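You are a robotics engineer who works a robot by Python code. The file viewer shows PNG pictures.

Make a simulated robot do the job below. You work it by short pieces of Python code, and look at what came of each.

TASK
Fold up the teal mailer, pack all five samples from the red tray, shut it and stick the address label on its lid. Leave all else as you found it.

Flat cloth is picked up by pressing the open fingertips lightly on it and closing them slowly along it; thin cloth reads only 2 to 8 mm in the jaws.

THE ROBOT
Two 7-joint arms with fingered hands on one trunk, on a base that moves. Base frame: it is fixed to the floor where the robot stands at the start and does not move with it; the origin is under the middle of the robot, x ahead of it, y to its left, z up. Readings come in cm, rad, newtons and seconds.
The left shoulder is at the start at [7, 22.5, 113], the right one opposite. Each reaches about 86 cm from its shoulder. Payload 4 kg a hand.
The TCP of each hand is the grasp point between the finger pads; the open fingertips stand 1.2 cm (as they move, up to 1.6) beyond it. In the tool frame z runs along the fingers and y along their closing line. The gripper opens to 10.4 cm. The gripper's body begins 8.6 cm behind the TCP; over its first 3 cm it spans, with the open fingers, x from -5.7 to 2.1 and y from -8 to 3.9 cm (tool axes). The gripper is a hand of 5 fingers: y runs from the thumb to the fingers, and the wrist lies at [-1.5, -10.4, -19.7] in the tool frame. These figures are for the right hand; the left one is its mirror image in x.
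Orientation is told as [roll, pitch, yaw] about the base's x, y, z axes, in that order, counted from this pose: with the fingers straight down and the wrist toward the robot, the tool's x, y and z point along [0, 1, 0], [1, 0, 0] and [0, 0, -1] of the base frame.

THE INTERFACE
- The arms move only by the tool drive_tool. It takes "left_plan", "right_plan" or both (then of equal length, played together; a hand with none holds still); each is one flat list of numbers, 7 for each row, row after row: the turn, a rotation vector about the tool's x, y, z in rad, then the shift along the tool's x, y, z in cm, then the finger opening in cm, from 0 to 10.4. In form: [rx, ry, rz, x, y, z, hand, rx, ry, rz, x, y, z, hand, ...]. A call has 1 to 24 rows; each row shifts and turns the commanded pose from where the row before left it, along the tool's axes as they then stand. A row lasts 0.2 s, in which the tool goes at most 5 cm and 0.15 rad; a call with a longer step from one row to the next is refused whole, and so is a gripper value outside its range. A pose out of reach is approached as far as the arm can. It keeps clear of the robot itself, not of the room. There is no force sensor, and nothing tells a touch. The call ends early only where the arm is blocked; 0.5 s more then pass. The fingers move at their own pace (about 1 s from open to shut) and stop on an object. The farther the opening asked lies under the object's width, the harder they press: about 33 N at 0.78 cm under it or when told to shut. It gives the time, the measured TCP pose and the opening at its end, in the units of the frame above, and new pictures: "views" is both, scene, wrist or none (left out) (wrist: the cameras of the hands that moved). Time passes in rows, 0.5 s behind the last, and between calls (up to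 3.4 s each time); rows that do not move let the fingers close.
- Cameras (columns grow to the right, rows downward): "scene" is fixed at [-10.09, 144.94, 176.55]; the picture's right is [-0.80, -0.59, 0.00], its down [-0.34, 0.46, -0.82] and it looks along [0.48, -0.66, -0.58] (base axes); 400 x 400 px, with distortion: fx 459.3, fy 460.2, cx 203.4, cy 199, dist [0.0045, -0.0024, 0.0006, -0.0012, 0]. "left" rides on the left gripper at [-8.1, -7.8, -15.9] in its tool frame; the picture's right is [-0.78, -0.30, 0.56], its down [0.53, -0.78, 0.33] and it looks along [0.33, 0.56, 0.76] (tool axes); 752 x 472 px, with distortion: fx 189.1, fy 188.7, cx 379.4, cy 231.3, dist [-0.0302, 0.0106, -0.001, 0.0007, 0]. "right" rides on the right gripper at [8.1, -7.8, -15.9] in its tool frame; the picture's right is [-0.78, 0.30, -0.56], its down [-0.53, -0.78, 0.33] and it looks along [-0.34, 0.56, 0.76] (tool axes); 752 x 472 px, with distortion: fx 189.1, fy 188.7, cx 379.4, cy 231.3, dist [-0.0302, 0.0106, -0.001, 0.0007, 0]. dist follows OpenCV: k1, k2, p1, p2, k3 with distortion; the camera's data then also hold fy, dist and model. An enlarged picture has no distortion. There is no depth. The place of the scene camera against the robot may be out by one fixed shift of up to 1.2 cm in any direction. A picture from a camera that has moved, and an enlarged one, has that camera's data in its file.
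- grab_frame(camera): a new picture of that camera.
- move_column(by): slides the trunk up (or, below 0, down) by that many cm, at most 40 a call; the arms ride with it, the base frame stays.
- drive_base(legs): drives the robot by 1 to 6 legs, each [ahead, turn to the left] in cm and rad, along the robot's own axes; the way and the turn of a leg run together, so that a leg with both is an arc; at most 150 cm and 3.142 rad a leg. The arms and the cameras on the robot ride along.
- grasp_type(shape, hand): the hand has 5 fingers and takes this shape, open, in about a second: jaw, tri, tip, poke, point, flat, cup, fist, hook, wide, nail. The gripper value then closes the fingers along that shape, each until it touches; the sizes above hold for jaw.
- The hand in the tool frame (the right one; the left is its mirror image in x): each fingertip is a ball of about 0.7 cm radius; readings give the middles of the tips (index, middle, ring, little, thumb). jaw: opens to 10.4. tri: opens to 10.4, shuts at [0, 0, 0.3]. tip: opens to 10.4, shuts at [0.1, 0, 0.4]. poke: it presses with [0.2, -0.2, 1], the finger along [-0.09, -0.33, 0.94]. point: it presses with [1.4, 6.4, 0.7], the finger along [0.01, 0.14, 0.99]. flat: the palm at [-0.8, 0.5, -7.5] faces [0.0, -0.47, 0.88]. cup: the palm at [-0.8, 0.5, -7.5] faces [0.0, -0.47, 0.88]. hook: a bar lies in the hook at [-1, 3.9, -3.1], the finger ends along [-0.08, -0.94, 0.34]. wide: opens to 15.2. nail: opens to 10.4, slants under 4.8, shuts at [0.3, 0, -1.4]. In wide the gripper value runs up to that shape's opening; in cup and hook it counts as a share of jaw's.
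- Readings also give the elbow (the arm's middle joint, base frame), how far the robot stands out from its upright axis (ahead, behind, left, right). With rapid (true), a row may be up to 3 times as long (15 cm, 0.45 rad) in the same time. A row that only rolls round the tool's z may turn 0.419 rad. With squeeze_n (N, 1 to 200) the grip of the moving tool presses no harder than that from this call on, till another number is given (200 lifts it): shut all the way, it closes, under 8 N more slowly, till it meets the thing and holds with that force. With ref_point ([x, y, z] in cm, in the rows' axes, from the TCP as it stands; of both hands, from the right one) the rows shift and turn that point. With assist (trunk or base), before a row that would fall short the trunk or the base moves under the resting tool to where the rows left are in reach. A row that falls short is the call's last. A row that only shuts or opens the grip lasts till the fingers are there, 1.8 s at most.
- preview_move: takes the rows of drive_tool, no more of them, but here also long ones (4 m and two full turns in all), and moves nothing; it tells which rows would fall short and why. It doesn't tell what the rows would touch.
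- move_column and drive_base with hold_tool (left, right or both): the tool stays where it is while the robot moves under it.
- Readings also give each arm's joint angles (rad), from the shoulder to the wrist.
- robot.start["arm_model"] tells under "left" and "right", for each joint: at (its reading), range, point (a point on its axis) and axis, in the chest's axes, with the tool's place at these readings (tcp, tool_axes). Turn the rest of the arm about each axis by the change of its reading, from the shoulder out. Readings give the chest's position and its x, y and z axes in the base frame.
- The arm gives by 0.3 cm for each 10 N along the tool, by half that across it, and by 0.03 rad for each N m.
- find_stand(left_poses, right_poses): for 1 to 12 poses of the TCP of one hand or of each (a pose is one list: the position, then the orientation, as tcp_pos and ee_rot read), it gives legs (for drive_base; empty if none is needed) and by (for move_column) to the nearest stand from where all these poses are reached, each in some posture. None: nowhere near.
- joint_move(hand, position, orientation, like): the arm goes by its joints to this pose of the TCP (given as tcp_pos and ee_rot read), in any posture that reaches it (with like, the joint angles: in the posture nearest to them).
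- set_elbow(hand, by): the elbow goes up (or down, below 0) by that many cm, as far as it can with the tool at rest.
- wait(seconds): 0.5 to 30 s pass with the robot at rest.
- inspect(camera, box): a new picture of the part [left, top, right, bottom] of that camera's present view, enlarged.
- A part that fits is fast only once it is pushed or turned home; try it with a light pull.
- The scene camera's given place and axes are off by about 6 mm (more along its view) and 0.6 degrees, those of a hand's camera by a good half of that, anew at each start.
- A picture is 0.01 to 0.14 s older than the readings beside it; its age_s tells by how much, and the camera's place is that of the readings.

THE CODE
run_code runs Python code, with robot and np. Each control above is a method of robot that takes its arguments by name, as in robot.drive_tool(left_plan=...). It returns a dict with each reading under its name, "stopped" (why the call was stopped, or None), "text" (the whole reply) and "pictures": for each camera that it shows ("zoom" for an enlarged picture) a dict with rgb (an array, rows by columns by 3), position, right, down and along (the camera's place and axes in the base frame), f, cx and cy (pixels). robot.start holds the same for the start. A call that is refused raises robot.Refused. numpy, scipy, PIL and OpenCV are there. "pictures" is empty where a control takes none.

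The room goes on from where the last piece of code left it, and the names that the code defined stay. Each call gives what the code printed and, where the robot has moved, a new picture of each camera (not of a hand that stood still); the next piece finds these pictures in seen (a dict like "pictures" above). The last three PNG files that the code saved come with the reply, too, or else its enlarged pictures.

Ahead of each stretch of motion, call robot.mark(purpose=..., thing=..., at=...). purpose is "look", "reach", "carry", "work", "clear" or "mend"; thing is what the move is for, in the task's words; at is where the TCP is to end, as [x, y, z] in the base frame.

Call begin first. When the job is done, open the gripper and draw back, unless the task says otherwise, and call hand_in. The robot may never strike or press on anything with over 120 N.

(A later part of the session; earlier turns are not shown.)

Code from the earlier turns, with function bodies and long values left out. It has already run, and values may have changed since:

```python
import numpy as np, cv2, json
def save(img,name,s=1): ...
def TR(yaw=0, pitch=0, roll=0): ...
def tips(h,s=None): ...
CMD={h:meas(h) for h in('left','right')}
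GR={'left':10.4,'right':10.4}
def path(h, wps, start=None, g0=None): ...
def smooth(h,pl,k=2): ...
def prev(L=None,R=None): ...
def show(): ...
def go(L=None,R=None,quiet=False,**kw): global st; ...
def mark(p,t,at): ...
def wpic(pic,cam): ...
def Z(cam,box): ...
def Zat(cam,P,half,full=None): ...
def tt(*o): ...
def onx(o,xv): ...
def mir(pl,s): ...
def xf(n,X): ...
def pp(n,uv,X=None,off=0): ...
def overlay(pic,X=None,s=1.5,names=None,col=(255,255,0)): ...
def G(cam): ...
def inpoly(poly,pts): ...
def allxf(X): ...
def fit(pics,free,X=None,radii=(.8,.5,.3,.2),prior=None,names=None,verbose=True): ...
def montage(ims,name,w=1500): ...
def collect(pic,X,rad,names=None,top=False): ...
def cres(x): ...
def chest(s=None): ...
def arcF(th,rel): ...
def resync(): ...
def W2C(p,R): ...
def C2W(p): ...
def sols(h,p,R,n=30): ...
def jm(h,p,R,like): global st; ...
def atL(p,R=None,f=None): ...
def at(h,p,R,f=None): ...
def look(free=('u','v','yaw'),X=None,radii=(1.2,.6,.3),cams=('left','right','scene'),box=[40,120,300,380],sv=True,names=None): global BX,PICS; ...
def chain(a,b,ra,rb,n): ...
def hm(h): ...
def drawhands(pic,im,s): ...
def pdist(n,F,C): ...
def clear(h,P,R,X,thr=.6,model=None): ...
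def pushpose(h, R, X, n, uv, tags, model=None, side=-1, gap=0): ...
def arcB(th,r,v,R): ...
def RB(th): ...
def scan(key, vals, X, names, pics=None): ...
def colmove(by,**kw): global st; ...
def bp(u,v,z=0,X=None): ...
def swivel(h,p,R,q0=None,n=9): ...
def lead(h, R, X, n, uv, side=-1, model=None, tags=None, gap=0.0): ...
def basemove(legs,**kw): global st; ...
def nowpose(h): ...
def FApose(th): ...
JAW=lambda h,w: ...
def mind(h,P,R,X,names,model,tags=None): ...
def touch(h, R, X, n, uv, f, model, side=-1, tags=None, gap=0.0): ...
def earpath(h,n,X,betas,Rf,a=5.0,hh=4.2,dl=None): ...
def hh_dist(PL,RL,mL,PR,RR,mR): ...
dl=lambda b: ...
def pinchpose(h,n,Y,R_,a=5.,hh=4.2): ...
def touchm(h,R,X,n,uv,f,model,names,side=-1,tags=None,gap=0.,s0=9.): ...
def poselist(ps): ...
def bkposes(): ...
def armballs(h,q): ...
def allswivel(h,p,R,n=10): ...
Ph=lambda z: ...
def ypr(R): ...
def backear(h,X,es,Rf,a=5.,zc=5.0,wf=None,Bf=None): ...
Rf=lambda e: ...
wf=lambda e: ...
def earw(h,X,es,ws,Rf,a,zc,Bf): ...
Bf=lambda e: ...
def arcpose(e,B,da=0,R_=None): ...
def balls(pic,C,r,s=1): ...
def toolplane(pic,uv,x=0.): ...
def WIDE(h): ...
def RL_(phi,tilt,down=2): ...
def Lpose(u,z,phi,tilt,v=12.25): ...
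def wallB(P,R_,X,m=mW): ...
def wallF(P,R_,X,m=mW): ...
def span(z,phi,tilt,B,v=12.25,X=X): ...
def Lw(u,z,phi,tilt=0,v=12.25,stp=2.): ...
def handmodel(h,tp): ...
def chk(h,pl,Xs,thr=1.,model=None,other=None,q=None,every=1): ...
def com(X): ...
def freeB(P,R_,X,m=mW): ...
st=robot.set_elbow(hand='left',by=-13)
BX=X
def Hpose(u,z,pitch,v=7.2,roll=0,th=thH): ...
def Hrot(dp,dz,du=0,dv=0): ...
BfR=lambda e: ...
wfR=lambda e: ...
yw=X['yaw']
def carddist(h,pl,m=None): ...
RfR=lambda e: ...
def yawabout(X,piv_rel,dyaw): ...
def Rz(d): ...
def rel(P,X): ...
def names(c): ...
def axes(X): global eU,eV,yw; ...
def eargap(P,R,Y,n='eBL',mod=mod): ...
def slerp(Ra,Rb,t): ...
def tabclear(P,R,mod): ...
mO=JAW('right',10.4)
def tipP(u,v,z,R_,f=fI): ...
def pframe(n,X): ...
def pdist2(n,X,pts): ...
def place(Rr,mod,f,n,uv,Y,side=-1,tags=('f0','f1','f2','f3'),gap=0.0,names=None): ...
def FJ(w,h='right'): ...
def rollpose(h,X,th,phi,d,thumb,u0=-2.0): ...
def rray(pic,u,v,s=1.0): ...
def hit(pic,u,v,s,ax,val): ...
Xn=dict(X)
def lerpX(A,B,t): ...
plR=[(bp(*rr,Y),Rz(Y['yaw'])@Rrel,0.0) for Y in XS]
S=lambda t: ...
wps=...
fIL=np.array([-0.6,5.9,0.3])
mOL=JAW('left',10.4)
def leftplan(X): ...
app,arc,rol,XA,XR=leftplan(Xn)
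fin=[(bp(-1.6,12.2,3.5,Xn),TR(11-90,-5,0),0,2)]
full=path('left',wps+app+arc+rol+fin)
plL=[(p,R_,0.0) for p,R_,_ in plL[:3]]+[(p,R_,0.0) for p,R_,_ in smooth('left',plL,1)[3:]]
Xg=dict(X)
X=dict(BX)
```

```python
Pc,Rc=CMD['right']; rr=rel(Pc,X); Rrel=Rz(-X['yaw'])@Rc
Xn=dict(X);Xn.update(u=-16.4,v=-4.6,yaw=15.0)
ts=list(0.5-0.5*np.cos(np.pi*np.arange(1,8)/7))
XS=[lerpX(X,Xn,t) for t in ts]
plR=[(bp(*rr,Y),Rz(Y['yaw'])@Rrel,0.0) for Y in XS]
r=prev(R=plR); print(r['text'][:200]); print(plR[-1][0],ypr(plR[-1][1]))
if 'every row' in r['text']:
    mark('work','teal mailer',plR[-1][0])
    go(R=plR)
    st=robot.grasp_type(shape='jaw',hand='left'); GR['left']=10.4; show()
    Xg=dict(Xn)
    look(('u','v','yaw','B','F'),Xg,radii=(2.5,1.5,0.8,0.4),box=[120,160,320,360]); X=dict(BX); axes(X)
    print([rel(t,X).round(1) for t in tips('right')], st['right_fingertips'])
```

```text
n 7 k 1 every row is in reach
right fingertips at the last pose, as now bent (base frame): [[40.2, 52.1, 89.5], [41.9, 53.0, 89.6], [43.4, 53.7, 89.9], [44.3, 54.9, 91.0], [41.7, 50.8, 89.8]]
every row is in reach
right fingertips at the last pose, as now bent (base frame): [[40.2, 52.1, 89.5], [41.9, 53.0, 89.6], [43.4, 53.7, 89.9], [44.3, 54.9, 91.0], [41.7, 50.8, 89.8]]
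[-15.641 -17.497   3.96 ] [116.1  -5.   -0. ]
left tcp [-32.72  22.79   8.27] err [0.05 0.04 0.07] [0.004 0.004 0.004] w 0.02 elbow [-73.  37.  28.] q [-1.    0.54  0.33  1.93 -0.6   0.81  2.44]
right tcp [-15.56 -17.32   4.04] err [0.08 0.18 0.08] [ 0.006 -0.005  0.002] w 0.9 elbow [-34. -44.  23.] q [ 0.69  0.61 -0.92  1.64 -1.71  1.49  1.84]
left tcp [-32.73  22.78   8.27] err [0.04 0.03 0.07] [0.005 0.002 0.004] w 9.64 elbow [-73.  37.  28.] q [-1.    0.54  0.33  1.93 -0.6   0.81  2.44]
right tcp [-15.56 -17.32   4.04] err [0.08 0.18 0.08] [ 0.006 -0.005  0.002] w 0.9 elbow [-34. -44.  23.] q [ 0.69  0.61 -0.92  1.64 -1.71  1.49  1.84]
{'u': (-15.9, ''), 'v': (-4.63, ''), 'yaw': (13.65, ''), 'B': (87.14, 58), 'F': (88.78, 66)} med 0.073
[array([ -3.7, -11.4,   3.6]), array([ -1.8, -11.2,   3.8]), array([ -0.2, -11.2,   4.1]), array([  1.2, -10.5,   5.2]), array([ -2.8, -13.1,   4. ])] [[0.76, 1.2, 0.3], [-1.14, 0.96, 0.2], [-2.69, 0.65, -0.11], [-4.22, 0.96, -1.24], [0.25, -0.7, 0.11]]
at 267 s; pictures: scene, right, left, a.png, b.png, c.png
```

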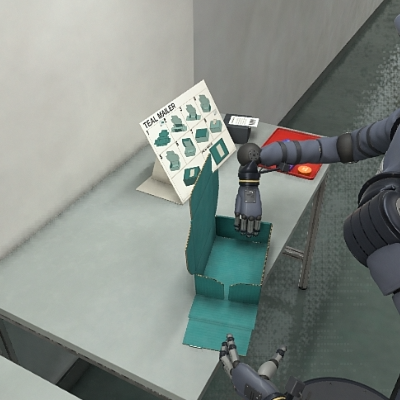

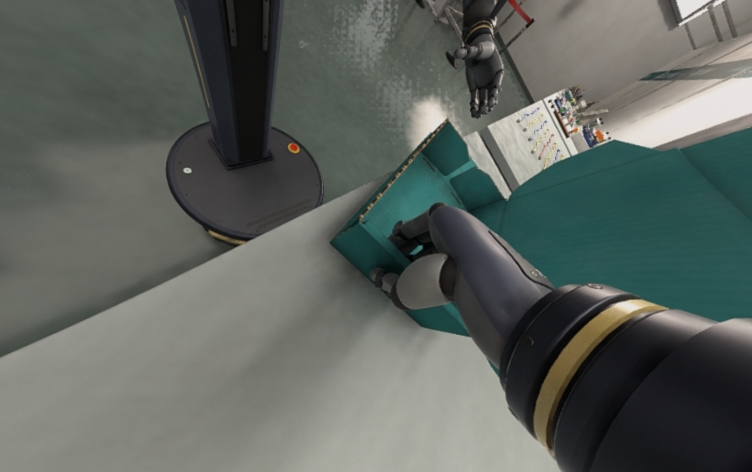

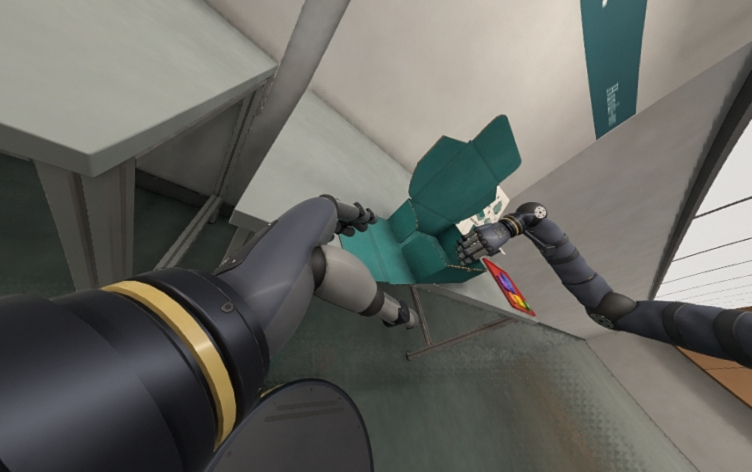

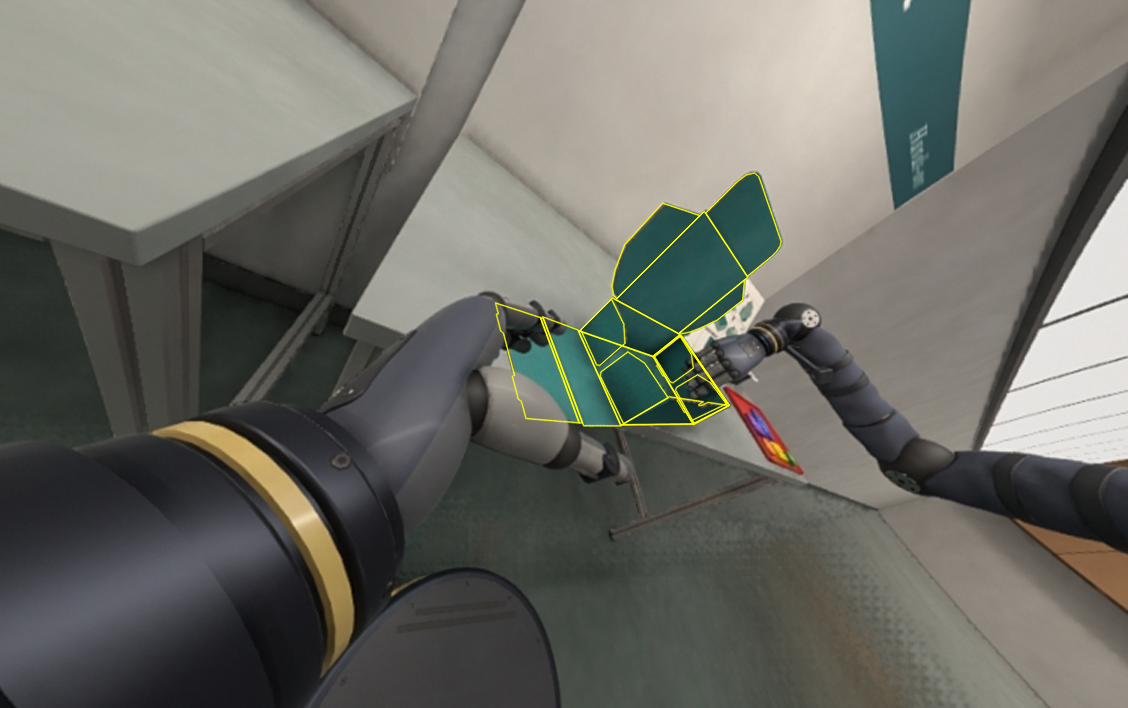

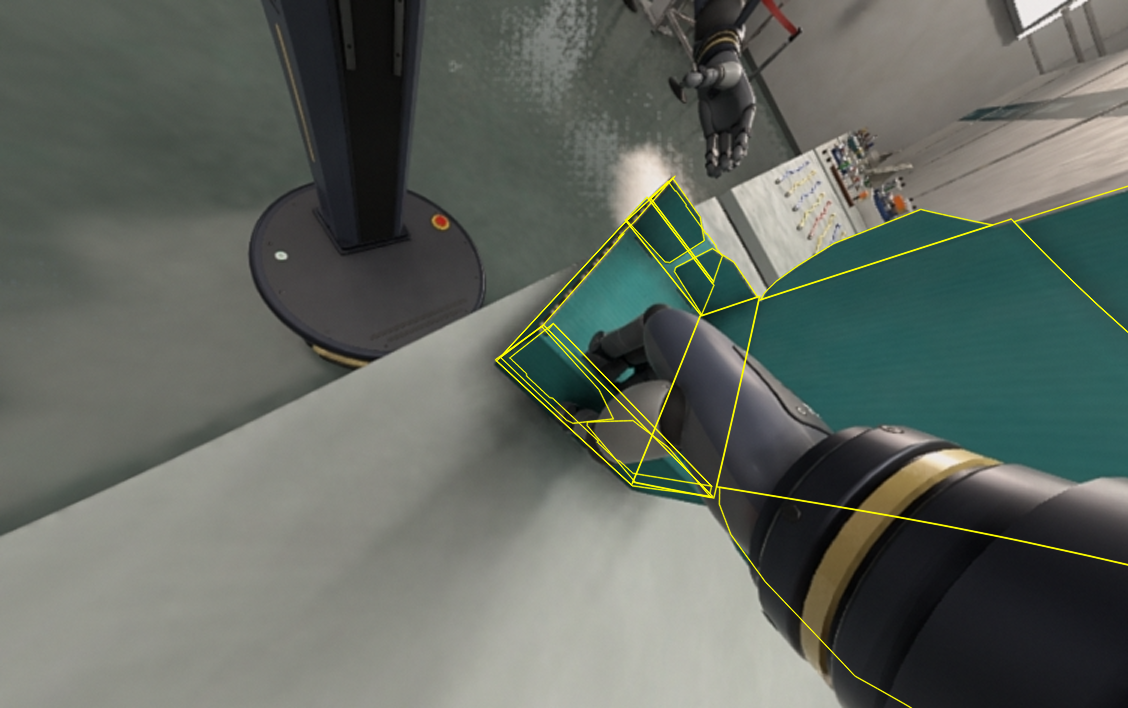

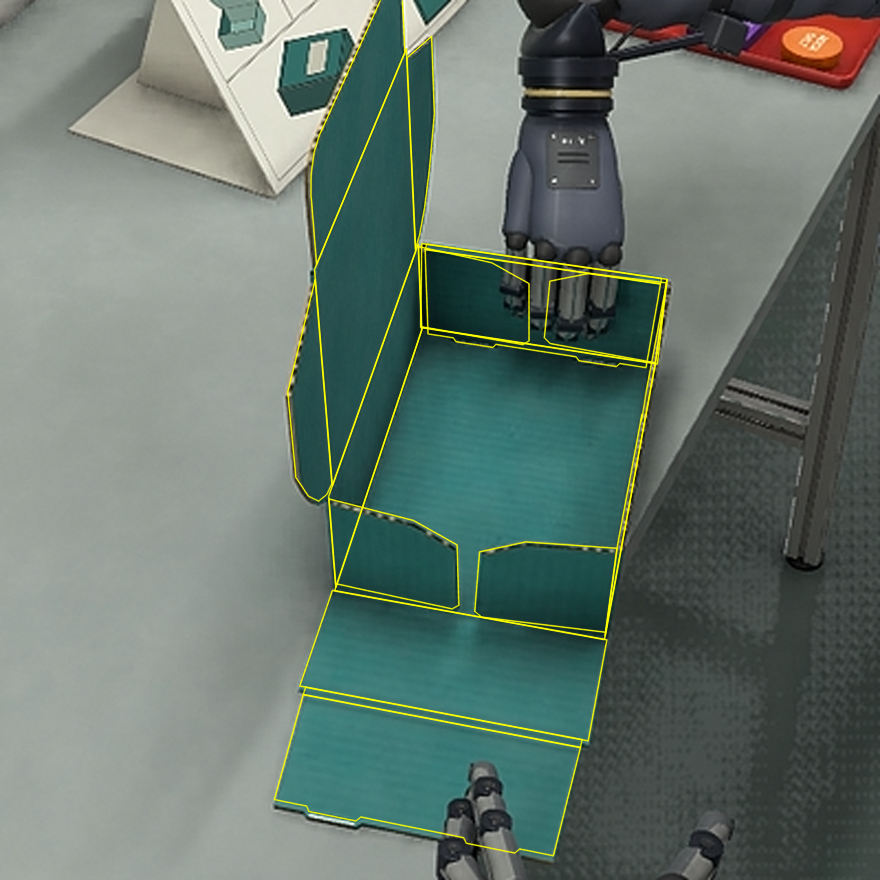

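```python
def leftplan(X,u0=-5.5,u1=-1.8):
    yw=X['yaw']; Rh_=TR(yw,0,-79)
    T_=lambda u,v,z: bp(u,v,z,X)-Rh_@fIL
    app=[(T_(u0+0.3,31,5.0),Rh_,10.4,4),(T_(u0,31.0,-0.9),Rh_,10.4,3.5),(T_(u0,29.5,-1.7),Rh_,10.4,2),(T_(u0,26,-1.7),Rh_,10.4,2)]
    arc=[];XA=[]
    for th,ph,dd,tt_ in ((3,0,5.3,0),(10,0,5.3,0.03),(18,3,5.3,0.13),(26,6,5.2,0.25),(33,9,5.1,0.38),(42,12,5.0,0.51),(52,14,4.8,0.64),(62,15,4.6,0.78),(72,15,4.5,0.91),(84,15,4.5,1)):
        Y=dict(X);Y['oL']=th;Y['sL']=ph/2;Y['iL']=ph/2
        Rr_=slerp(Rh_,TR(yw-90,57,0),tt_); f=fIL*(1-tt_)+FJ(10.4,'left')*tt_; u=u0+(u1-u0)*np.clip((th-20)/60,0,1)
        arc.append((place(Rr_,mOL,f,'iL',(u,20.66+dd),Y),Rr_,10.4,5));XA.append(Y)
    return app,arc,XA
app,arc,XA=leftplan(X)
plL=[(p,R_,10.4) for p,R_,_ in smooth('left',path('left',app),1)]
for p,R_,_ in plL: print(rel(p+R_@fIL,X).round(1),tabclear(p,R_,mOL),clear('left',p,R_,X,1.0,mOL))
print([tabclear(w_[0],w_[1],mOL) for w_ in arc])
Rp=TR(yw+90,-4,0); Pc,Rc=CMD['right']
n=len(plL)
wr=[(Pc,Rc,2.5,4,2),(bp(-2.2,-11.6,3.9,X),slerp(Rc,Rp,0.5),7,4,2),(bp(-1.7,-10.4,3.0,X),Rp,10.4,4,n-4)]
plR=path('right',wr)
for p,R_,g_ in plR: print(rel(p,X).round(1),round(g_,1),clear('right',p,R_,X,0.6,JAW('right',g_)))
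print(clear('right',bp(-1.7,-10.4,1.8,X),Rp,X,0.6,mO))
r=prev(L=plL,R=plR); print(r['text'][:40])
if 'every row' in r['text']:
    mark('reach','teal mailer side wall',plL[-1][0])
    go(L=plL,R=plR)
    look(('u','v','yaw','B','F','oR','iR'),X,radii=(1.0,0.6,0.3),box=[160,190,300,330]); X=dict(BX); axes(X)
```

```text
[-5.  30.7  5.2] (np.float64(2.84), 'f2') 
[-5.4 31.   2.1] (np.float64(2.57), 'f1') 
[-5.5 30.6 -0.4] (np.float64(2.54), 'f1') 
[-5.5 29.4 -1.5] (np.float64(2.29), 'f1') 
[-5.5 27.7 -1.7] (np.float64(1.9), 'f1') 
[-5.5 26.  -1.7] (np.float64(1.48), 'f1') iL:f0v0.7
[(np.float64(1.49), 'f1'), (np.float64(1.38), 'f1'), (np.float64(1.13), 'f2'), (np.float64(1.33), 'f3'), (np.float64(3.38), 'f3'), (np.float64(4.8), 'palm'), (np.float64(5.75), 'palm'), (np.float64(3.0), 'th'), (np.float64(1.43), 'th'), (np.float64(1.97), 'th')]
[ -2.8 -12.6   4. ] 1.2 eFR:f0^-0.1 eBR:f3^0.4 oR:f0^-0.0 iR:f0v-0.7
[ -2.8 -12.6   4. ] 2.5 eFR:f0^0.5 iR:f0v-0.1
[ -2.5 -12.1   3.9] 4.8 
[ -2.2 -11.6   3.9] 7.0 
[ -2.  -11.    3.4] 8.7 
[ -1.7 -10.4   3. ] 10.4 
base:f1^-0.2 table:f1 0.0
n 6 k 1 every row is in reach
left fingertips at the last pose, as now bent (base frame): [[24.1, 86.3, 84.3], [24.0, 86.5, 82.6], [23.9, 87.2, 81.1], [22.6, 89.0, 79.8], [13.4, 81.7, 84.0]]
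right fingertips at the last pose, as now bent (base frame): [[40.6, 54.8, 88.5], [42.3, 55.3, 88.7], [43.9, 55.7, 89.0], [45.2, 56.6, 90.1], [41.8, 53.3, 88.9]]
every row is in reach
left fingertips at
left tcp [-33.19  18.53  -2.18] err [0.02 0.19 0.05] [0.002 0.002 0.002] w 10.37 elbow [-71.  32.  21.] q [-0.79  0.36  0.14  1.63 -0.68  0.87  2.25]
right tcp [-15.1  -15.01   3.01] err [-0.    0.13  0.01] [-0.006 -0.003  0.003] w 9.84 elbow [-35. -44.  22.] q [ 0.64  0.59 -0.91  1.67 -1.79  1.38  2.05]
{'u': (-15.79, ''), 'v': (-4.54, ''), 'yaw': (14.08, ''), 'B': (87.41, 41), 'F': (88.28, 91), 'oR': (91.81, 62), 'iR': (85.13, 31)} med 0.052
at 269 s; pictures: scene, right, left, a.png, b.png, c.png
```

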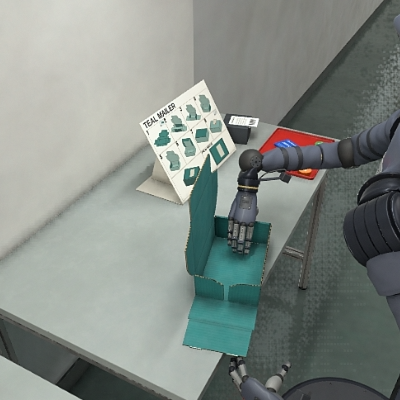

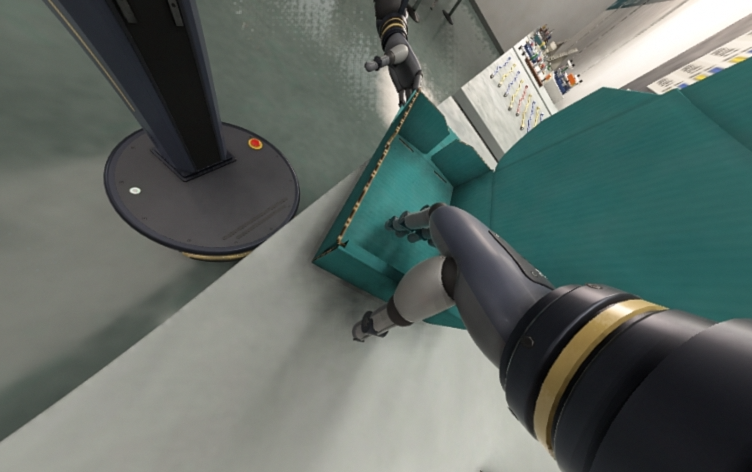

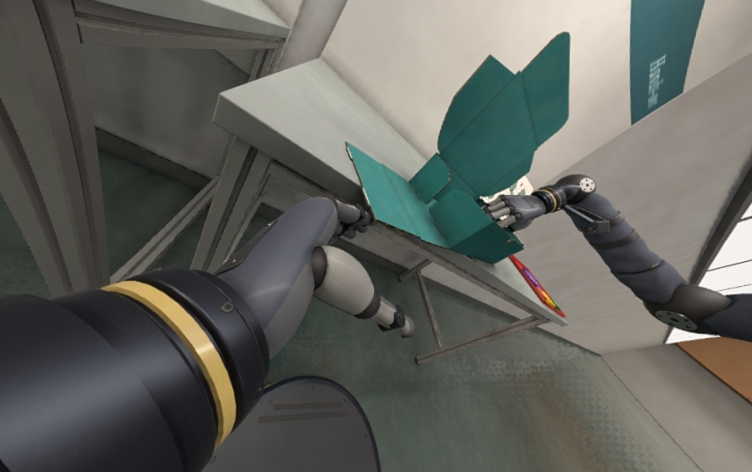

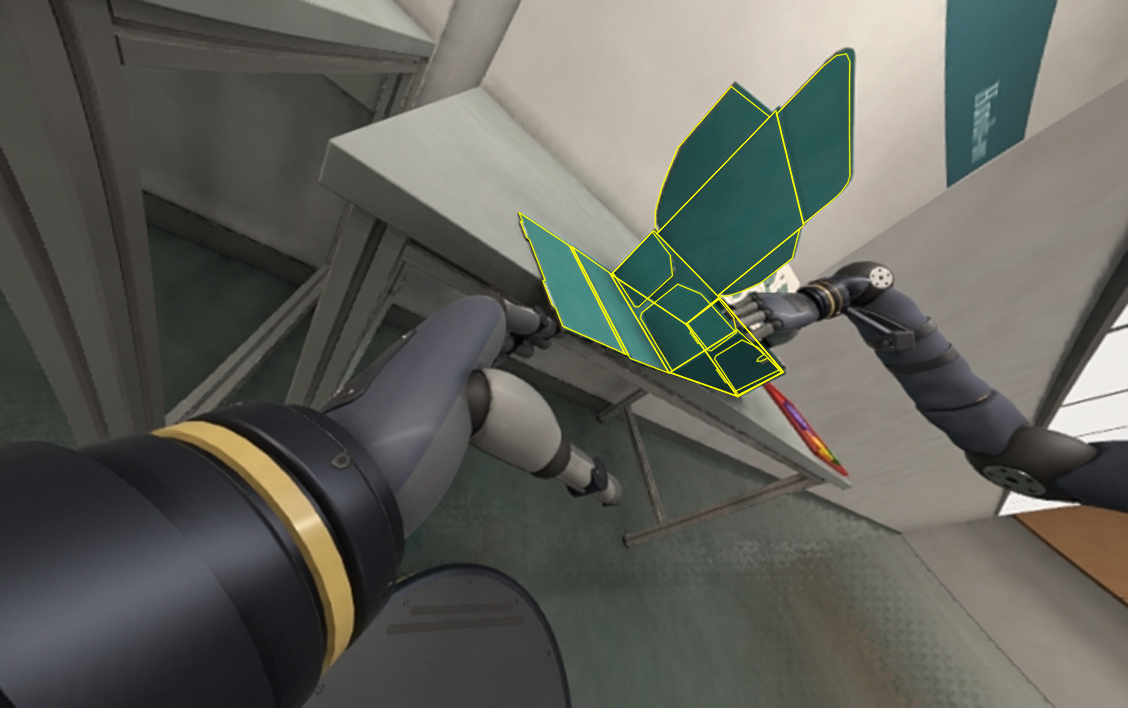

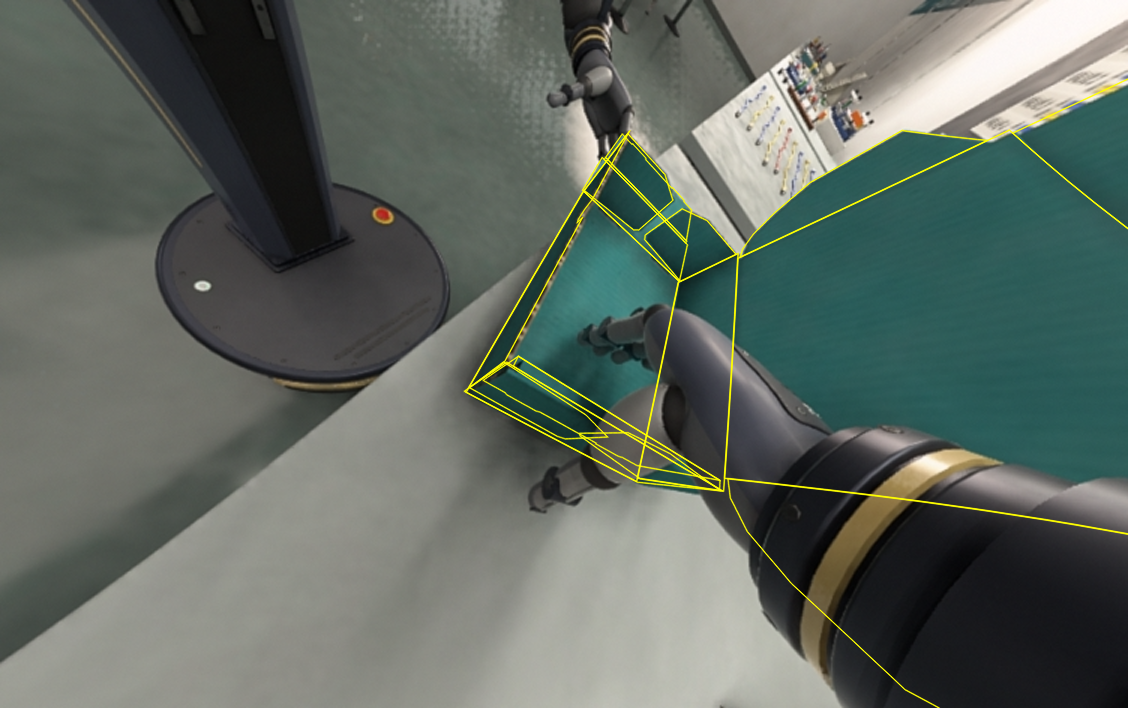

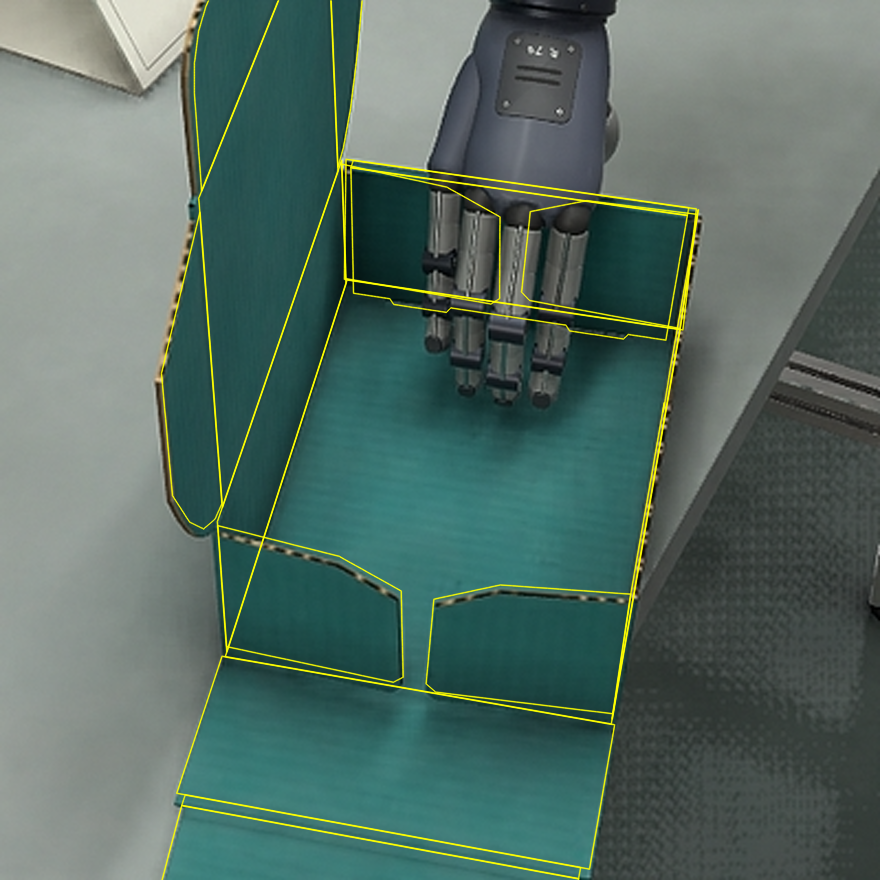

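```python
app,arc,XA=leftplan(X)
Pl,Rl0=CMD['left']; Pc,Rc=CMD['right']
plL=[(Pl,Rl0,10.4)]*2+[(p,R_,10.4) for p,R_,_ in path('left',arc[:5])]
zs=[1.9,0.9,0.15]+[0.15]*(len(plL)-3)
plR=[(np.array([Pc[0],Pc[1],z_]),Rc,10.4) for z_ in zs]
r=prev(L=plL,R=plR); print(r['text'][:40])
mark('work','teal mailer side wall',arc[-1][0])
go(L=plL,R=plR)
Xg=dict(X);Xg['oL']=32;Xg['sL']=5;Xg['iL']=5
look(('u','v','yaw','tr','oL','sL'),Xg,radii=(1.5,0.8,0.4),box=[140,190,320,370]); X=dict(BX); axes(X)
print(st['right_fingertips'],[rel(t,X).round(1) for t in tips('right')])
```

```text
n 10 k 1 every row is in reach
left fingertips at the last pose, as now bent (base frame): [[25.3, 84.4, 93.3], [26.2, 85.0, 92.0], [26.7, 86.1, 90.9], [26.4, 88.3, 90.0], [15.5, 83.5, 86.9]]
right fingertips at the last pose, as now bent (base frame): [[39.0, 59.0, 85.4], [40.4, 59.8, 85.3], [42.0, 60.6, 85.7], [43.4, 61.0, 87.6], [44.1, 48.5, 86.3]]
every row is in reach
left fingertips at
left tcp [-31.16  18.16   4.17] err [-0.01  0.07  0.1 ] [ 0.002 -0.     0.004] w 10.39 elbow [-69.  33.  20.] q [-0.72  0.39  0.24  1.71 -0.74  1.11  1.92]
right tcp [-14.95 -15.19   1.61] err [ 0.14 -0.05  1.46] [ 0.055 -0.009  0.008] w 10.33 elbow [-36. -43.  22.] q [ 0.61  0.58 -0.9   1.62 -1.76  1.33  1.96]
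{'u': (-15.83, ''), 'v': (-4.36, ''), 'yaw': (14.26, ''), 'tr': (-0.46, ''), 'oL': (35.65, 45), 'sL': (2.39, '')} med 0.064
[[0.58, 5.76, 0.36], [-1.09, 5.79, 0.4], [-2.78, 6.0, -0.04], [-4.31, 5.69, -1.91], [-0.02, -5.99, 0.15]] [array([-2.4, -5. ,  1.1]), array([-0.7, -4.9,  1.1]), array([ 1. , -4.7,  1.6]), array([ 2.5, -5. ,  3.5]), array([ -1.8, -16.7,   1.6])]
at 272 s; pictures: scene, right, left, a.png, b.png, c.png
```

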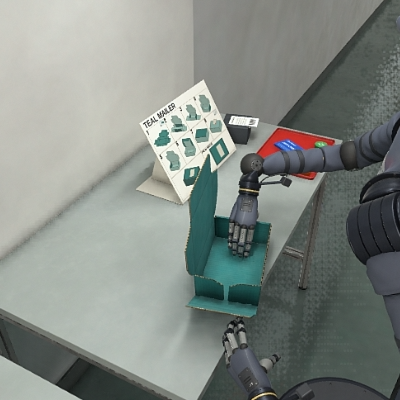

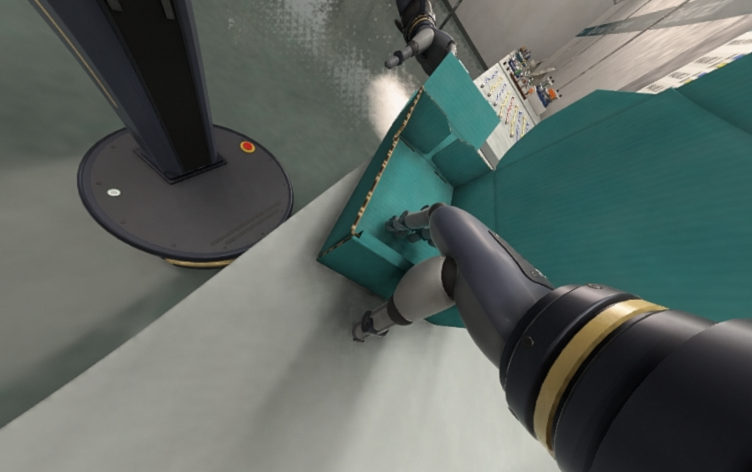

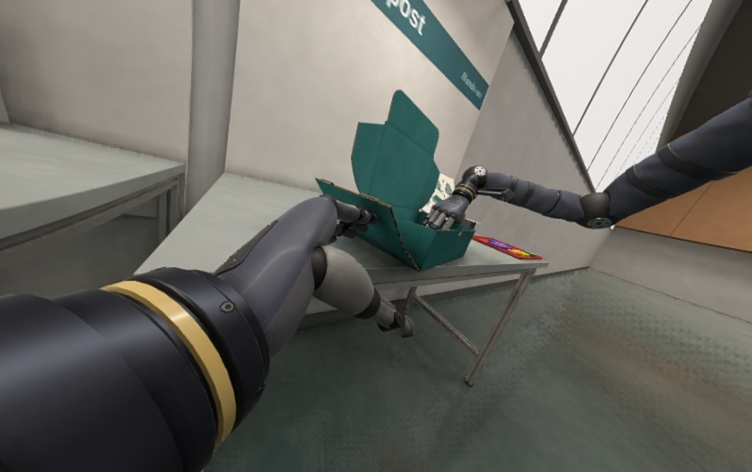

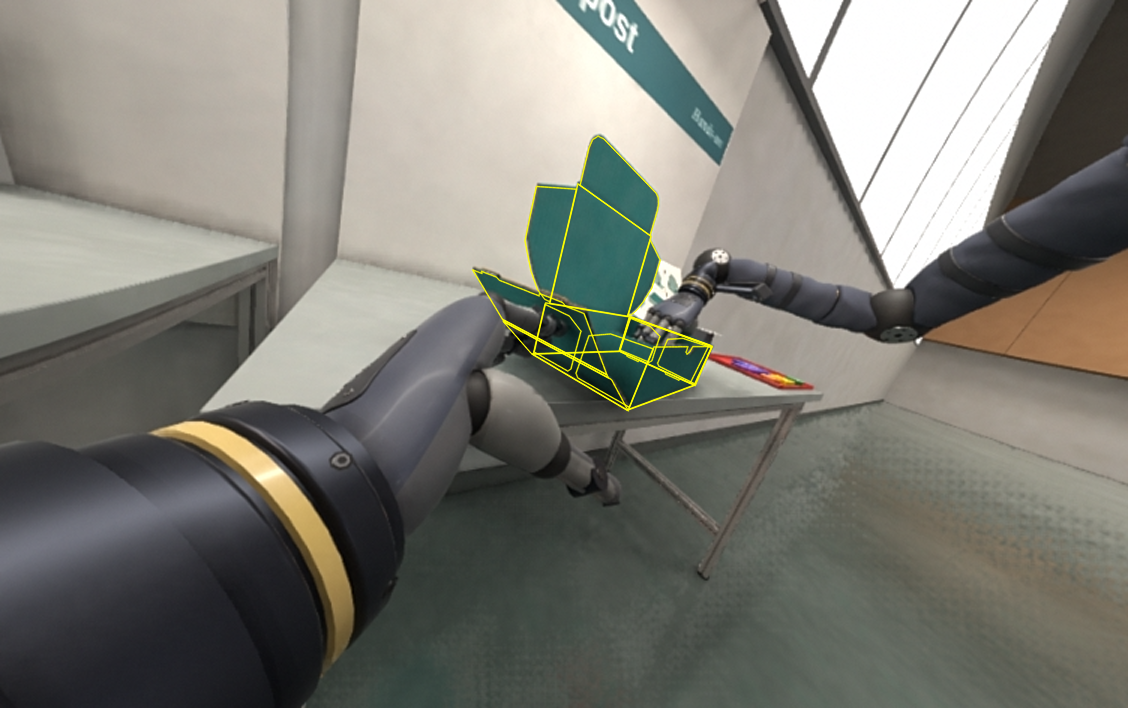

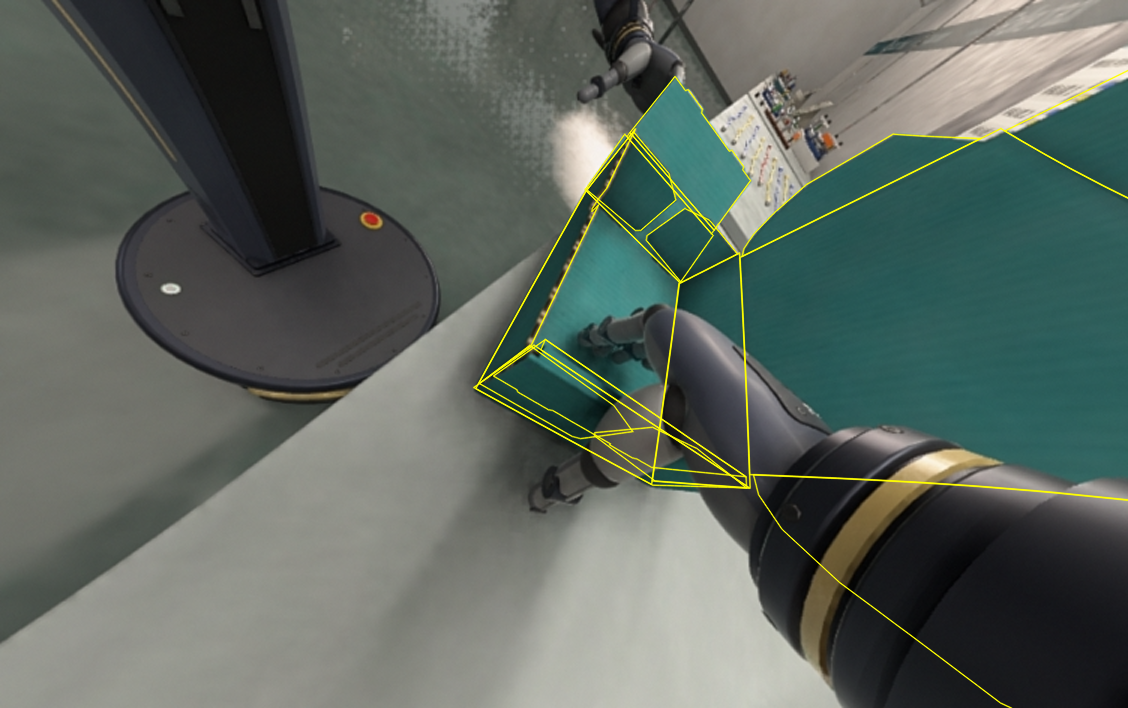

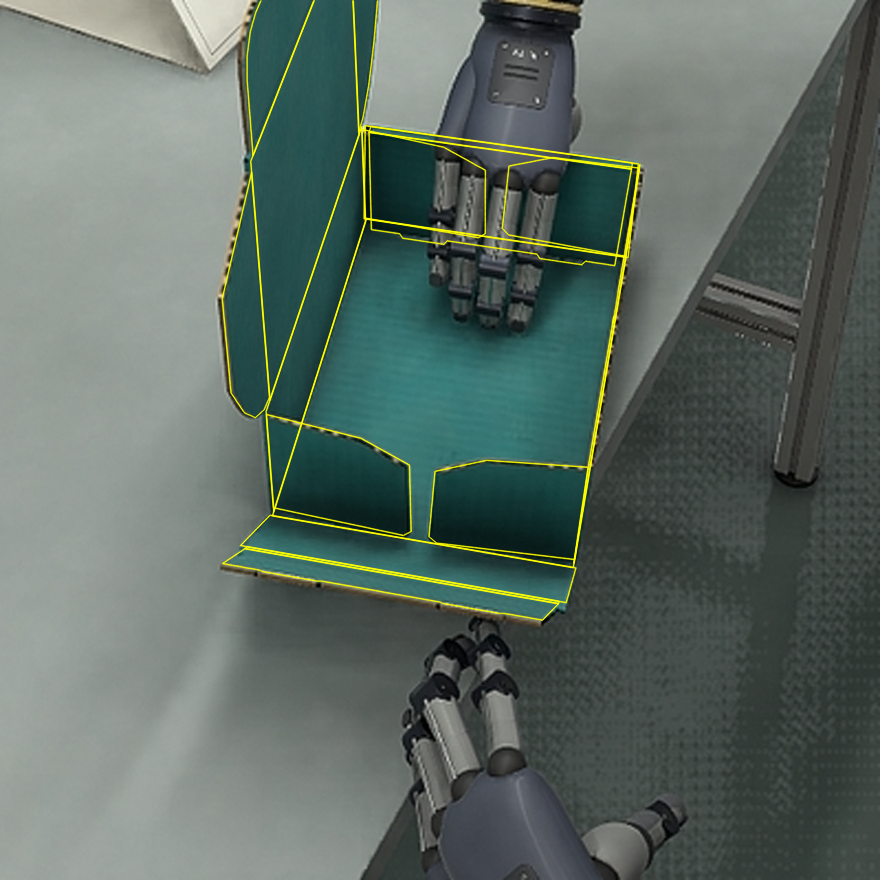

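```python
X['tr']=0
look(('u','v','yaw'),X,radii=(0.6,0.3),box=[140,190,320,370],sv=False); X=dict(BX); axes(X)
app,arc,XA=leftplan(X)
wl3=[]
for th,ph,dd,tb_ in ((90,25,4.6,(4.4,3.3)),(90,38,4.6,(2.8,3.9)),(90,52,4.7,(1.3,4.6)),(90,70,4.8,(0.1,5.3))):
    Pp,Rr_,w,Y,pit=rollpose('left',X,th,ph,dd,tb_,u0=-1.8); wl3.append((Pp,Rr_,w,1.3))
plL=path('left',arc[5:]+wl3); print(len(plL))
plL=[(p,R_,min(g_,10.4)) for p,R_,g_ in plL]
r=prev(L=plL); print(r['text'][:40])
if 'every row' in r['text']:
    go(L=plL)
    Xg=dict(X);Xg.update(oL=90,sL=65,iL=4,eFL=90,eBL=90)
    look(('u','v','yaw','oL','sL'),Xg,radii=(1.5,0.8,0.4),box=[140,190,320,370]); X=dict(BX); axes(X)
    print(st['left_fingertips'],[rel(t,X).round(1) for t in tips('left')])
```

```text
{'u': (-15.86, ''), 'v': (-4.27, ''), 'yaw': (14.26, '')} med 0.059
17
n 17 k 1 every row is in reach
left fingertips at the last pose, as now bent (base frame): [[34.4, 69.6, 98.1], [36.0, 70.2, 98.0], [37.4, 71.1, 98.2], [38.2, 73.1, 99.3], [31.5, 77.7, 89.9]]
every row is in reach
left fingertips at
left tcp [-20.37   6.07   8.4 ] err [-0.08  0.2   0.16] [ 0.006 -0.001  0.002] w 6.06 elbow [-54.  35.  15.] q [-0.2   0.5  -0.1   1.91 -1.32  1.05  1.73]
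right tcp [-15.02 -15.17   1.64] err [ 0.07 -0.03  1.49] [ 0.057 -0.008  0.005] w 10.34 elbow [-36. -44.  22.] q [ 0.61  0.59 -0.89  1.62 -1.76  1.32  1.96]
{'u': (-15.87, ''), 'v': (-4.09, ''), 'yaw': (14.02, ''), 'oL': (92.54, 111), 'sL': (63.09, '')} med 0.085
[[-0.59, 3.77, 0.41], [1.14, 3.75, 0.41], [2.75, 3.76, 0.03], [4.28, 4.05, -1.27], [0.02, -3.88, 0.22]] [array([-2.5,  8. , 10.7]), array([-0.8,  8. , 10.7]), array([ 0.9,  8.2, 11. ]), array([ 2.4,  8.9, 12.1]), array([-1.9, 13.6,  5.6])]
at 276 s; pictures: scene, left, a.png, b.png, c.png
```

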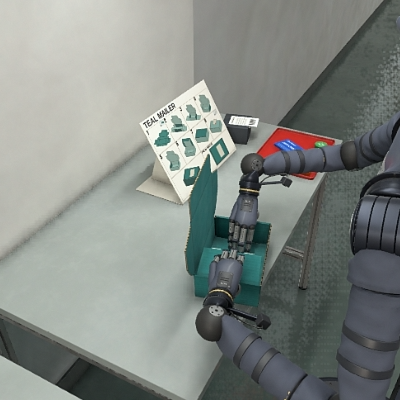

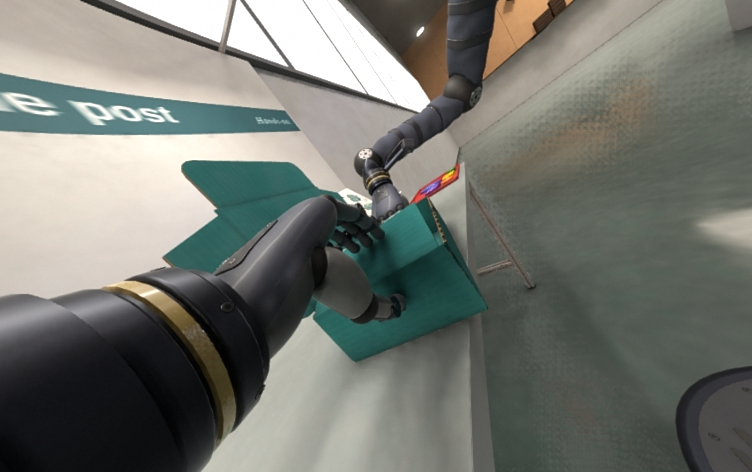

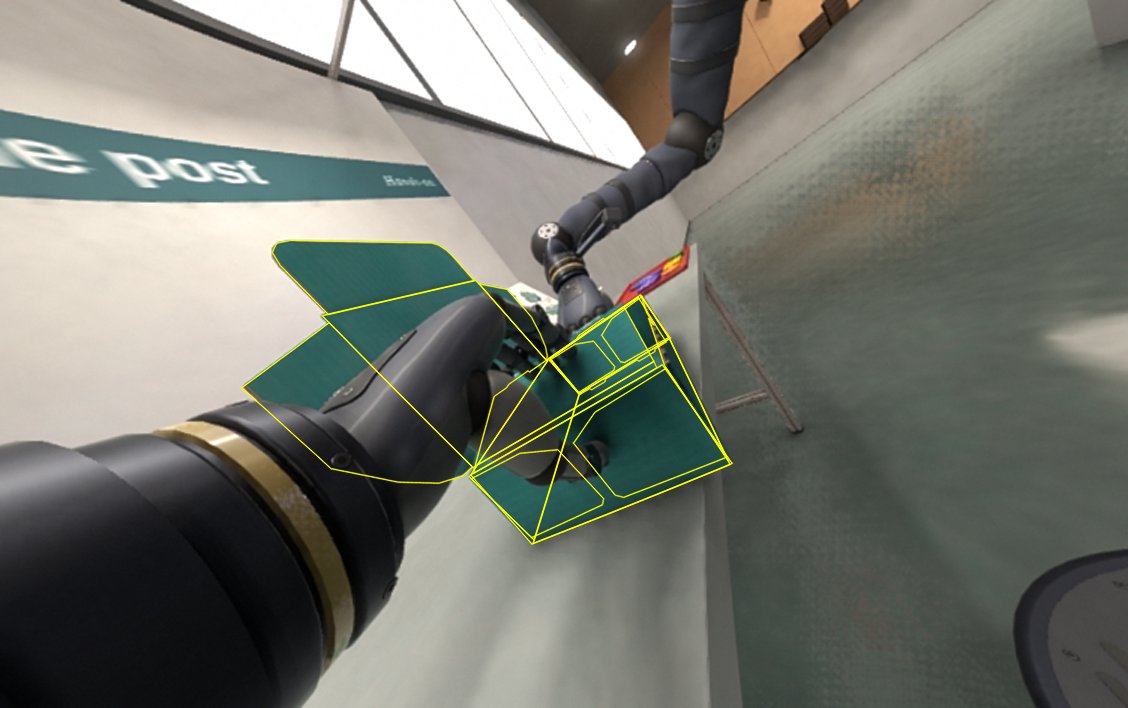

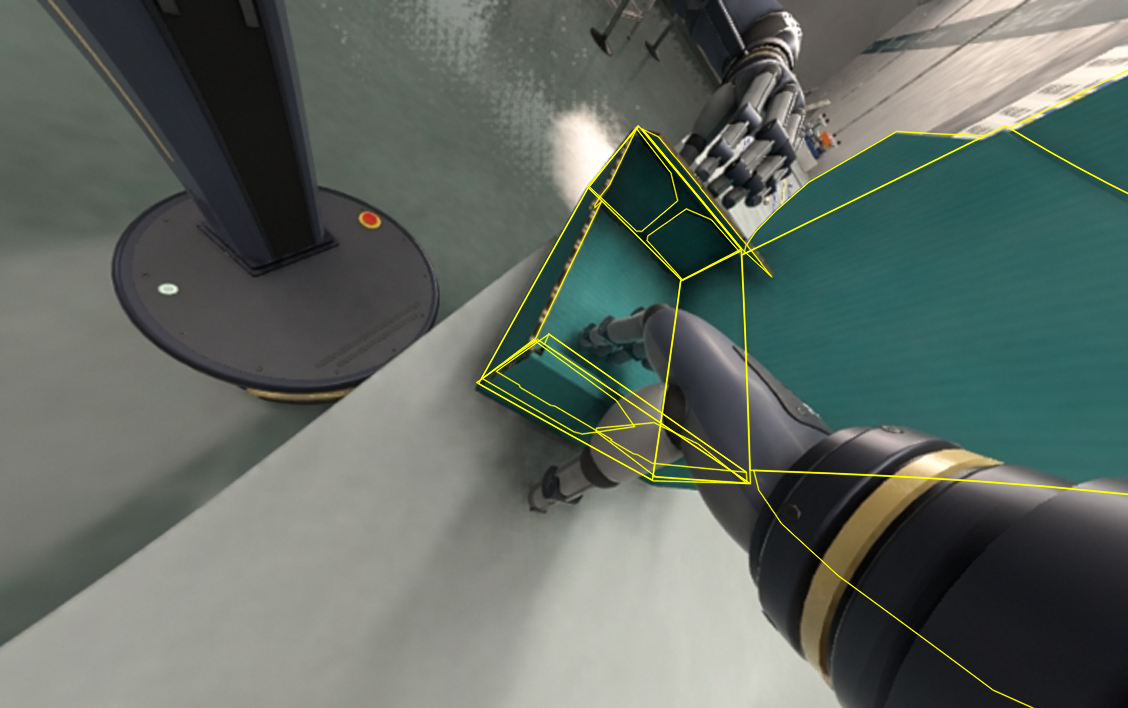

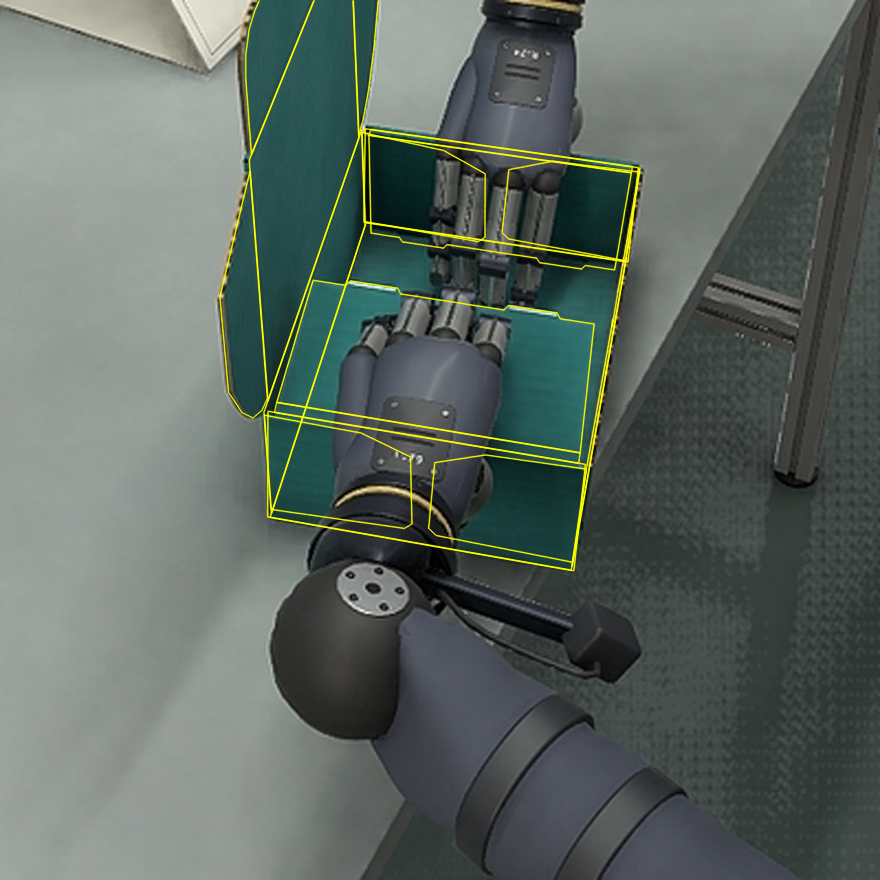

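```python
wl3=[]
for th,ph,dd,tb_ in ((90,90,4.7,(0,5.4)),(90,110,4.7,(0,5.1)),(90,130,4.7,(0,4.6)),(90,152,4.6,(0,3.8))):
    Pp,Rr_,w,Y,pit=rollpose('left',X,th,ph,dd,tb_,u0=-1.8); wl3.append((Pp,Rr_,w,1.3)); print(rel(Pp,X).round(1),round(w,1),round(pit))
wl3+=[(bp(-1.8,11.8,4.25,X),TR(yw-90,7,0),1.2,0.5),(bp(-1.8,12.1,4.45,X),TR(yw-90,12,0),0,0.5,2)]
plL=path('left',wl3); plL+=[plL[-1]]*3; print(len(plL))
r=prev(L=plL); print(r['text'][:40])
if 'every row' in r['text']:
    go(L=plL)
    print(st['left_fingertips'],[rel(t,X).round(1) for t in tips('left')])
    p=Zat('right',bp(0,11.8,1,X),45); save(p['rgb'],'a.png',1.5)
    p=Zat('left',bp(-7.9,12.2,7.7,X),45); save(p['rgb'],'b.png',1.2)
```

```text
[-1.8 10.5  7.5] 5.4 31
[-1.8 10.4  6.5] 4.8 20
[-1.8 10.6  5.4] 4.0 10
[-1.8 11.2  4.4] 2.7 6
14
n 14 k 1 every row is in reach
left fingertips at the last pose, as now bent (base frame): [[33.7, 71.5, 90.7], [35.2, 72.2, 90.7], [36.7, 73.0, 91.1], [38.1, 73.6, 92.3], [31.2, 78.7, 89.2]]
every row is in reach
left fingertips at
left tcp [-20.56   7.36   4.44] err [-0.01  0.15 -0.01] [ 0.005 -0.004  0.006] w 1.86 elbow [-48.  38.  17.] q [-0.01  0.64 -0.36  2.07 -1.97  1.12  2.35]
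right tcp [-15.   -14.2    1.54] err [0.1  0.94 1.39] [ 0.062 -0.01  -0.001] w 9.79 elbow [-36. -43.  22.] q [ 0.61  0.58 -0.9   1.62 -1.76  1.31  1.97]
[[-0.59, 1.75, 0.35], [1.14, 1.81, 0.5], [2.82, 1.62, -0.01], [4.26, 1.47, -1.13], [-0.03, -1.29, 0.25]] [array([-2.4, 10.5,  4.5]), array([-0.6, 10.4,  4.3]), array([ 1.1, 10.7,  4.8]), array([ 2.5, 11.1,  5.9]), array([-1.8, 13.5,  3.9])]
at 280 s; pictures: scene, right, left, a.png, b.png
```

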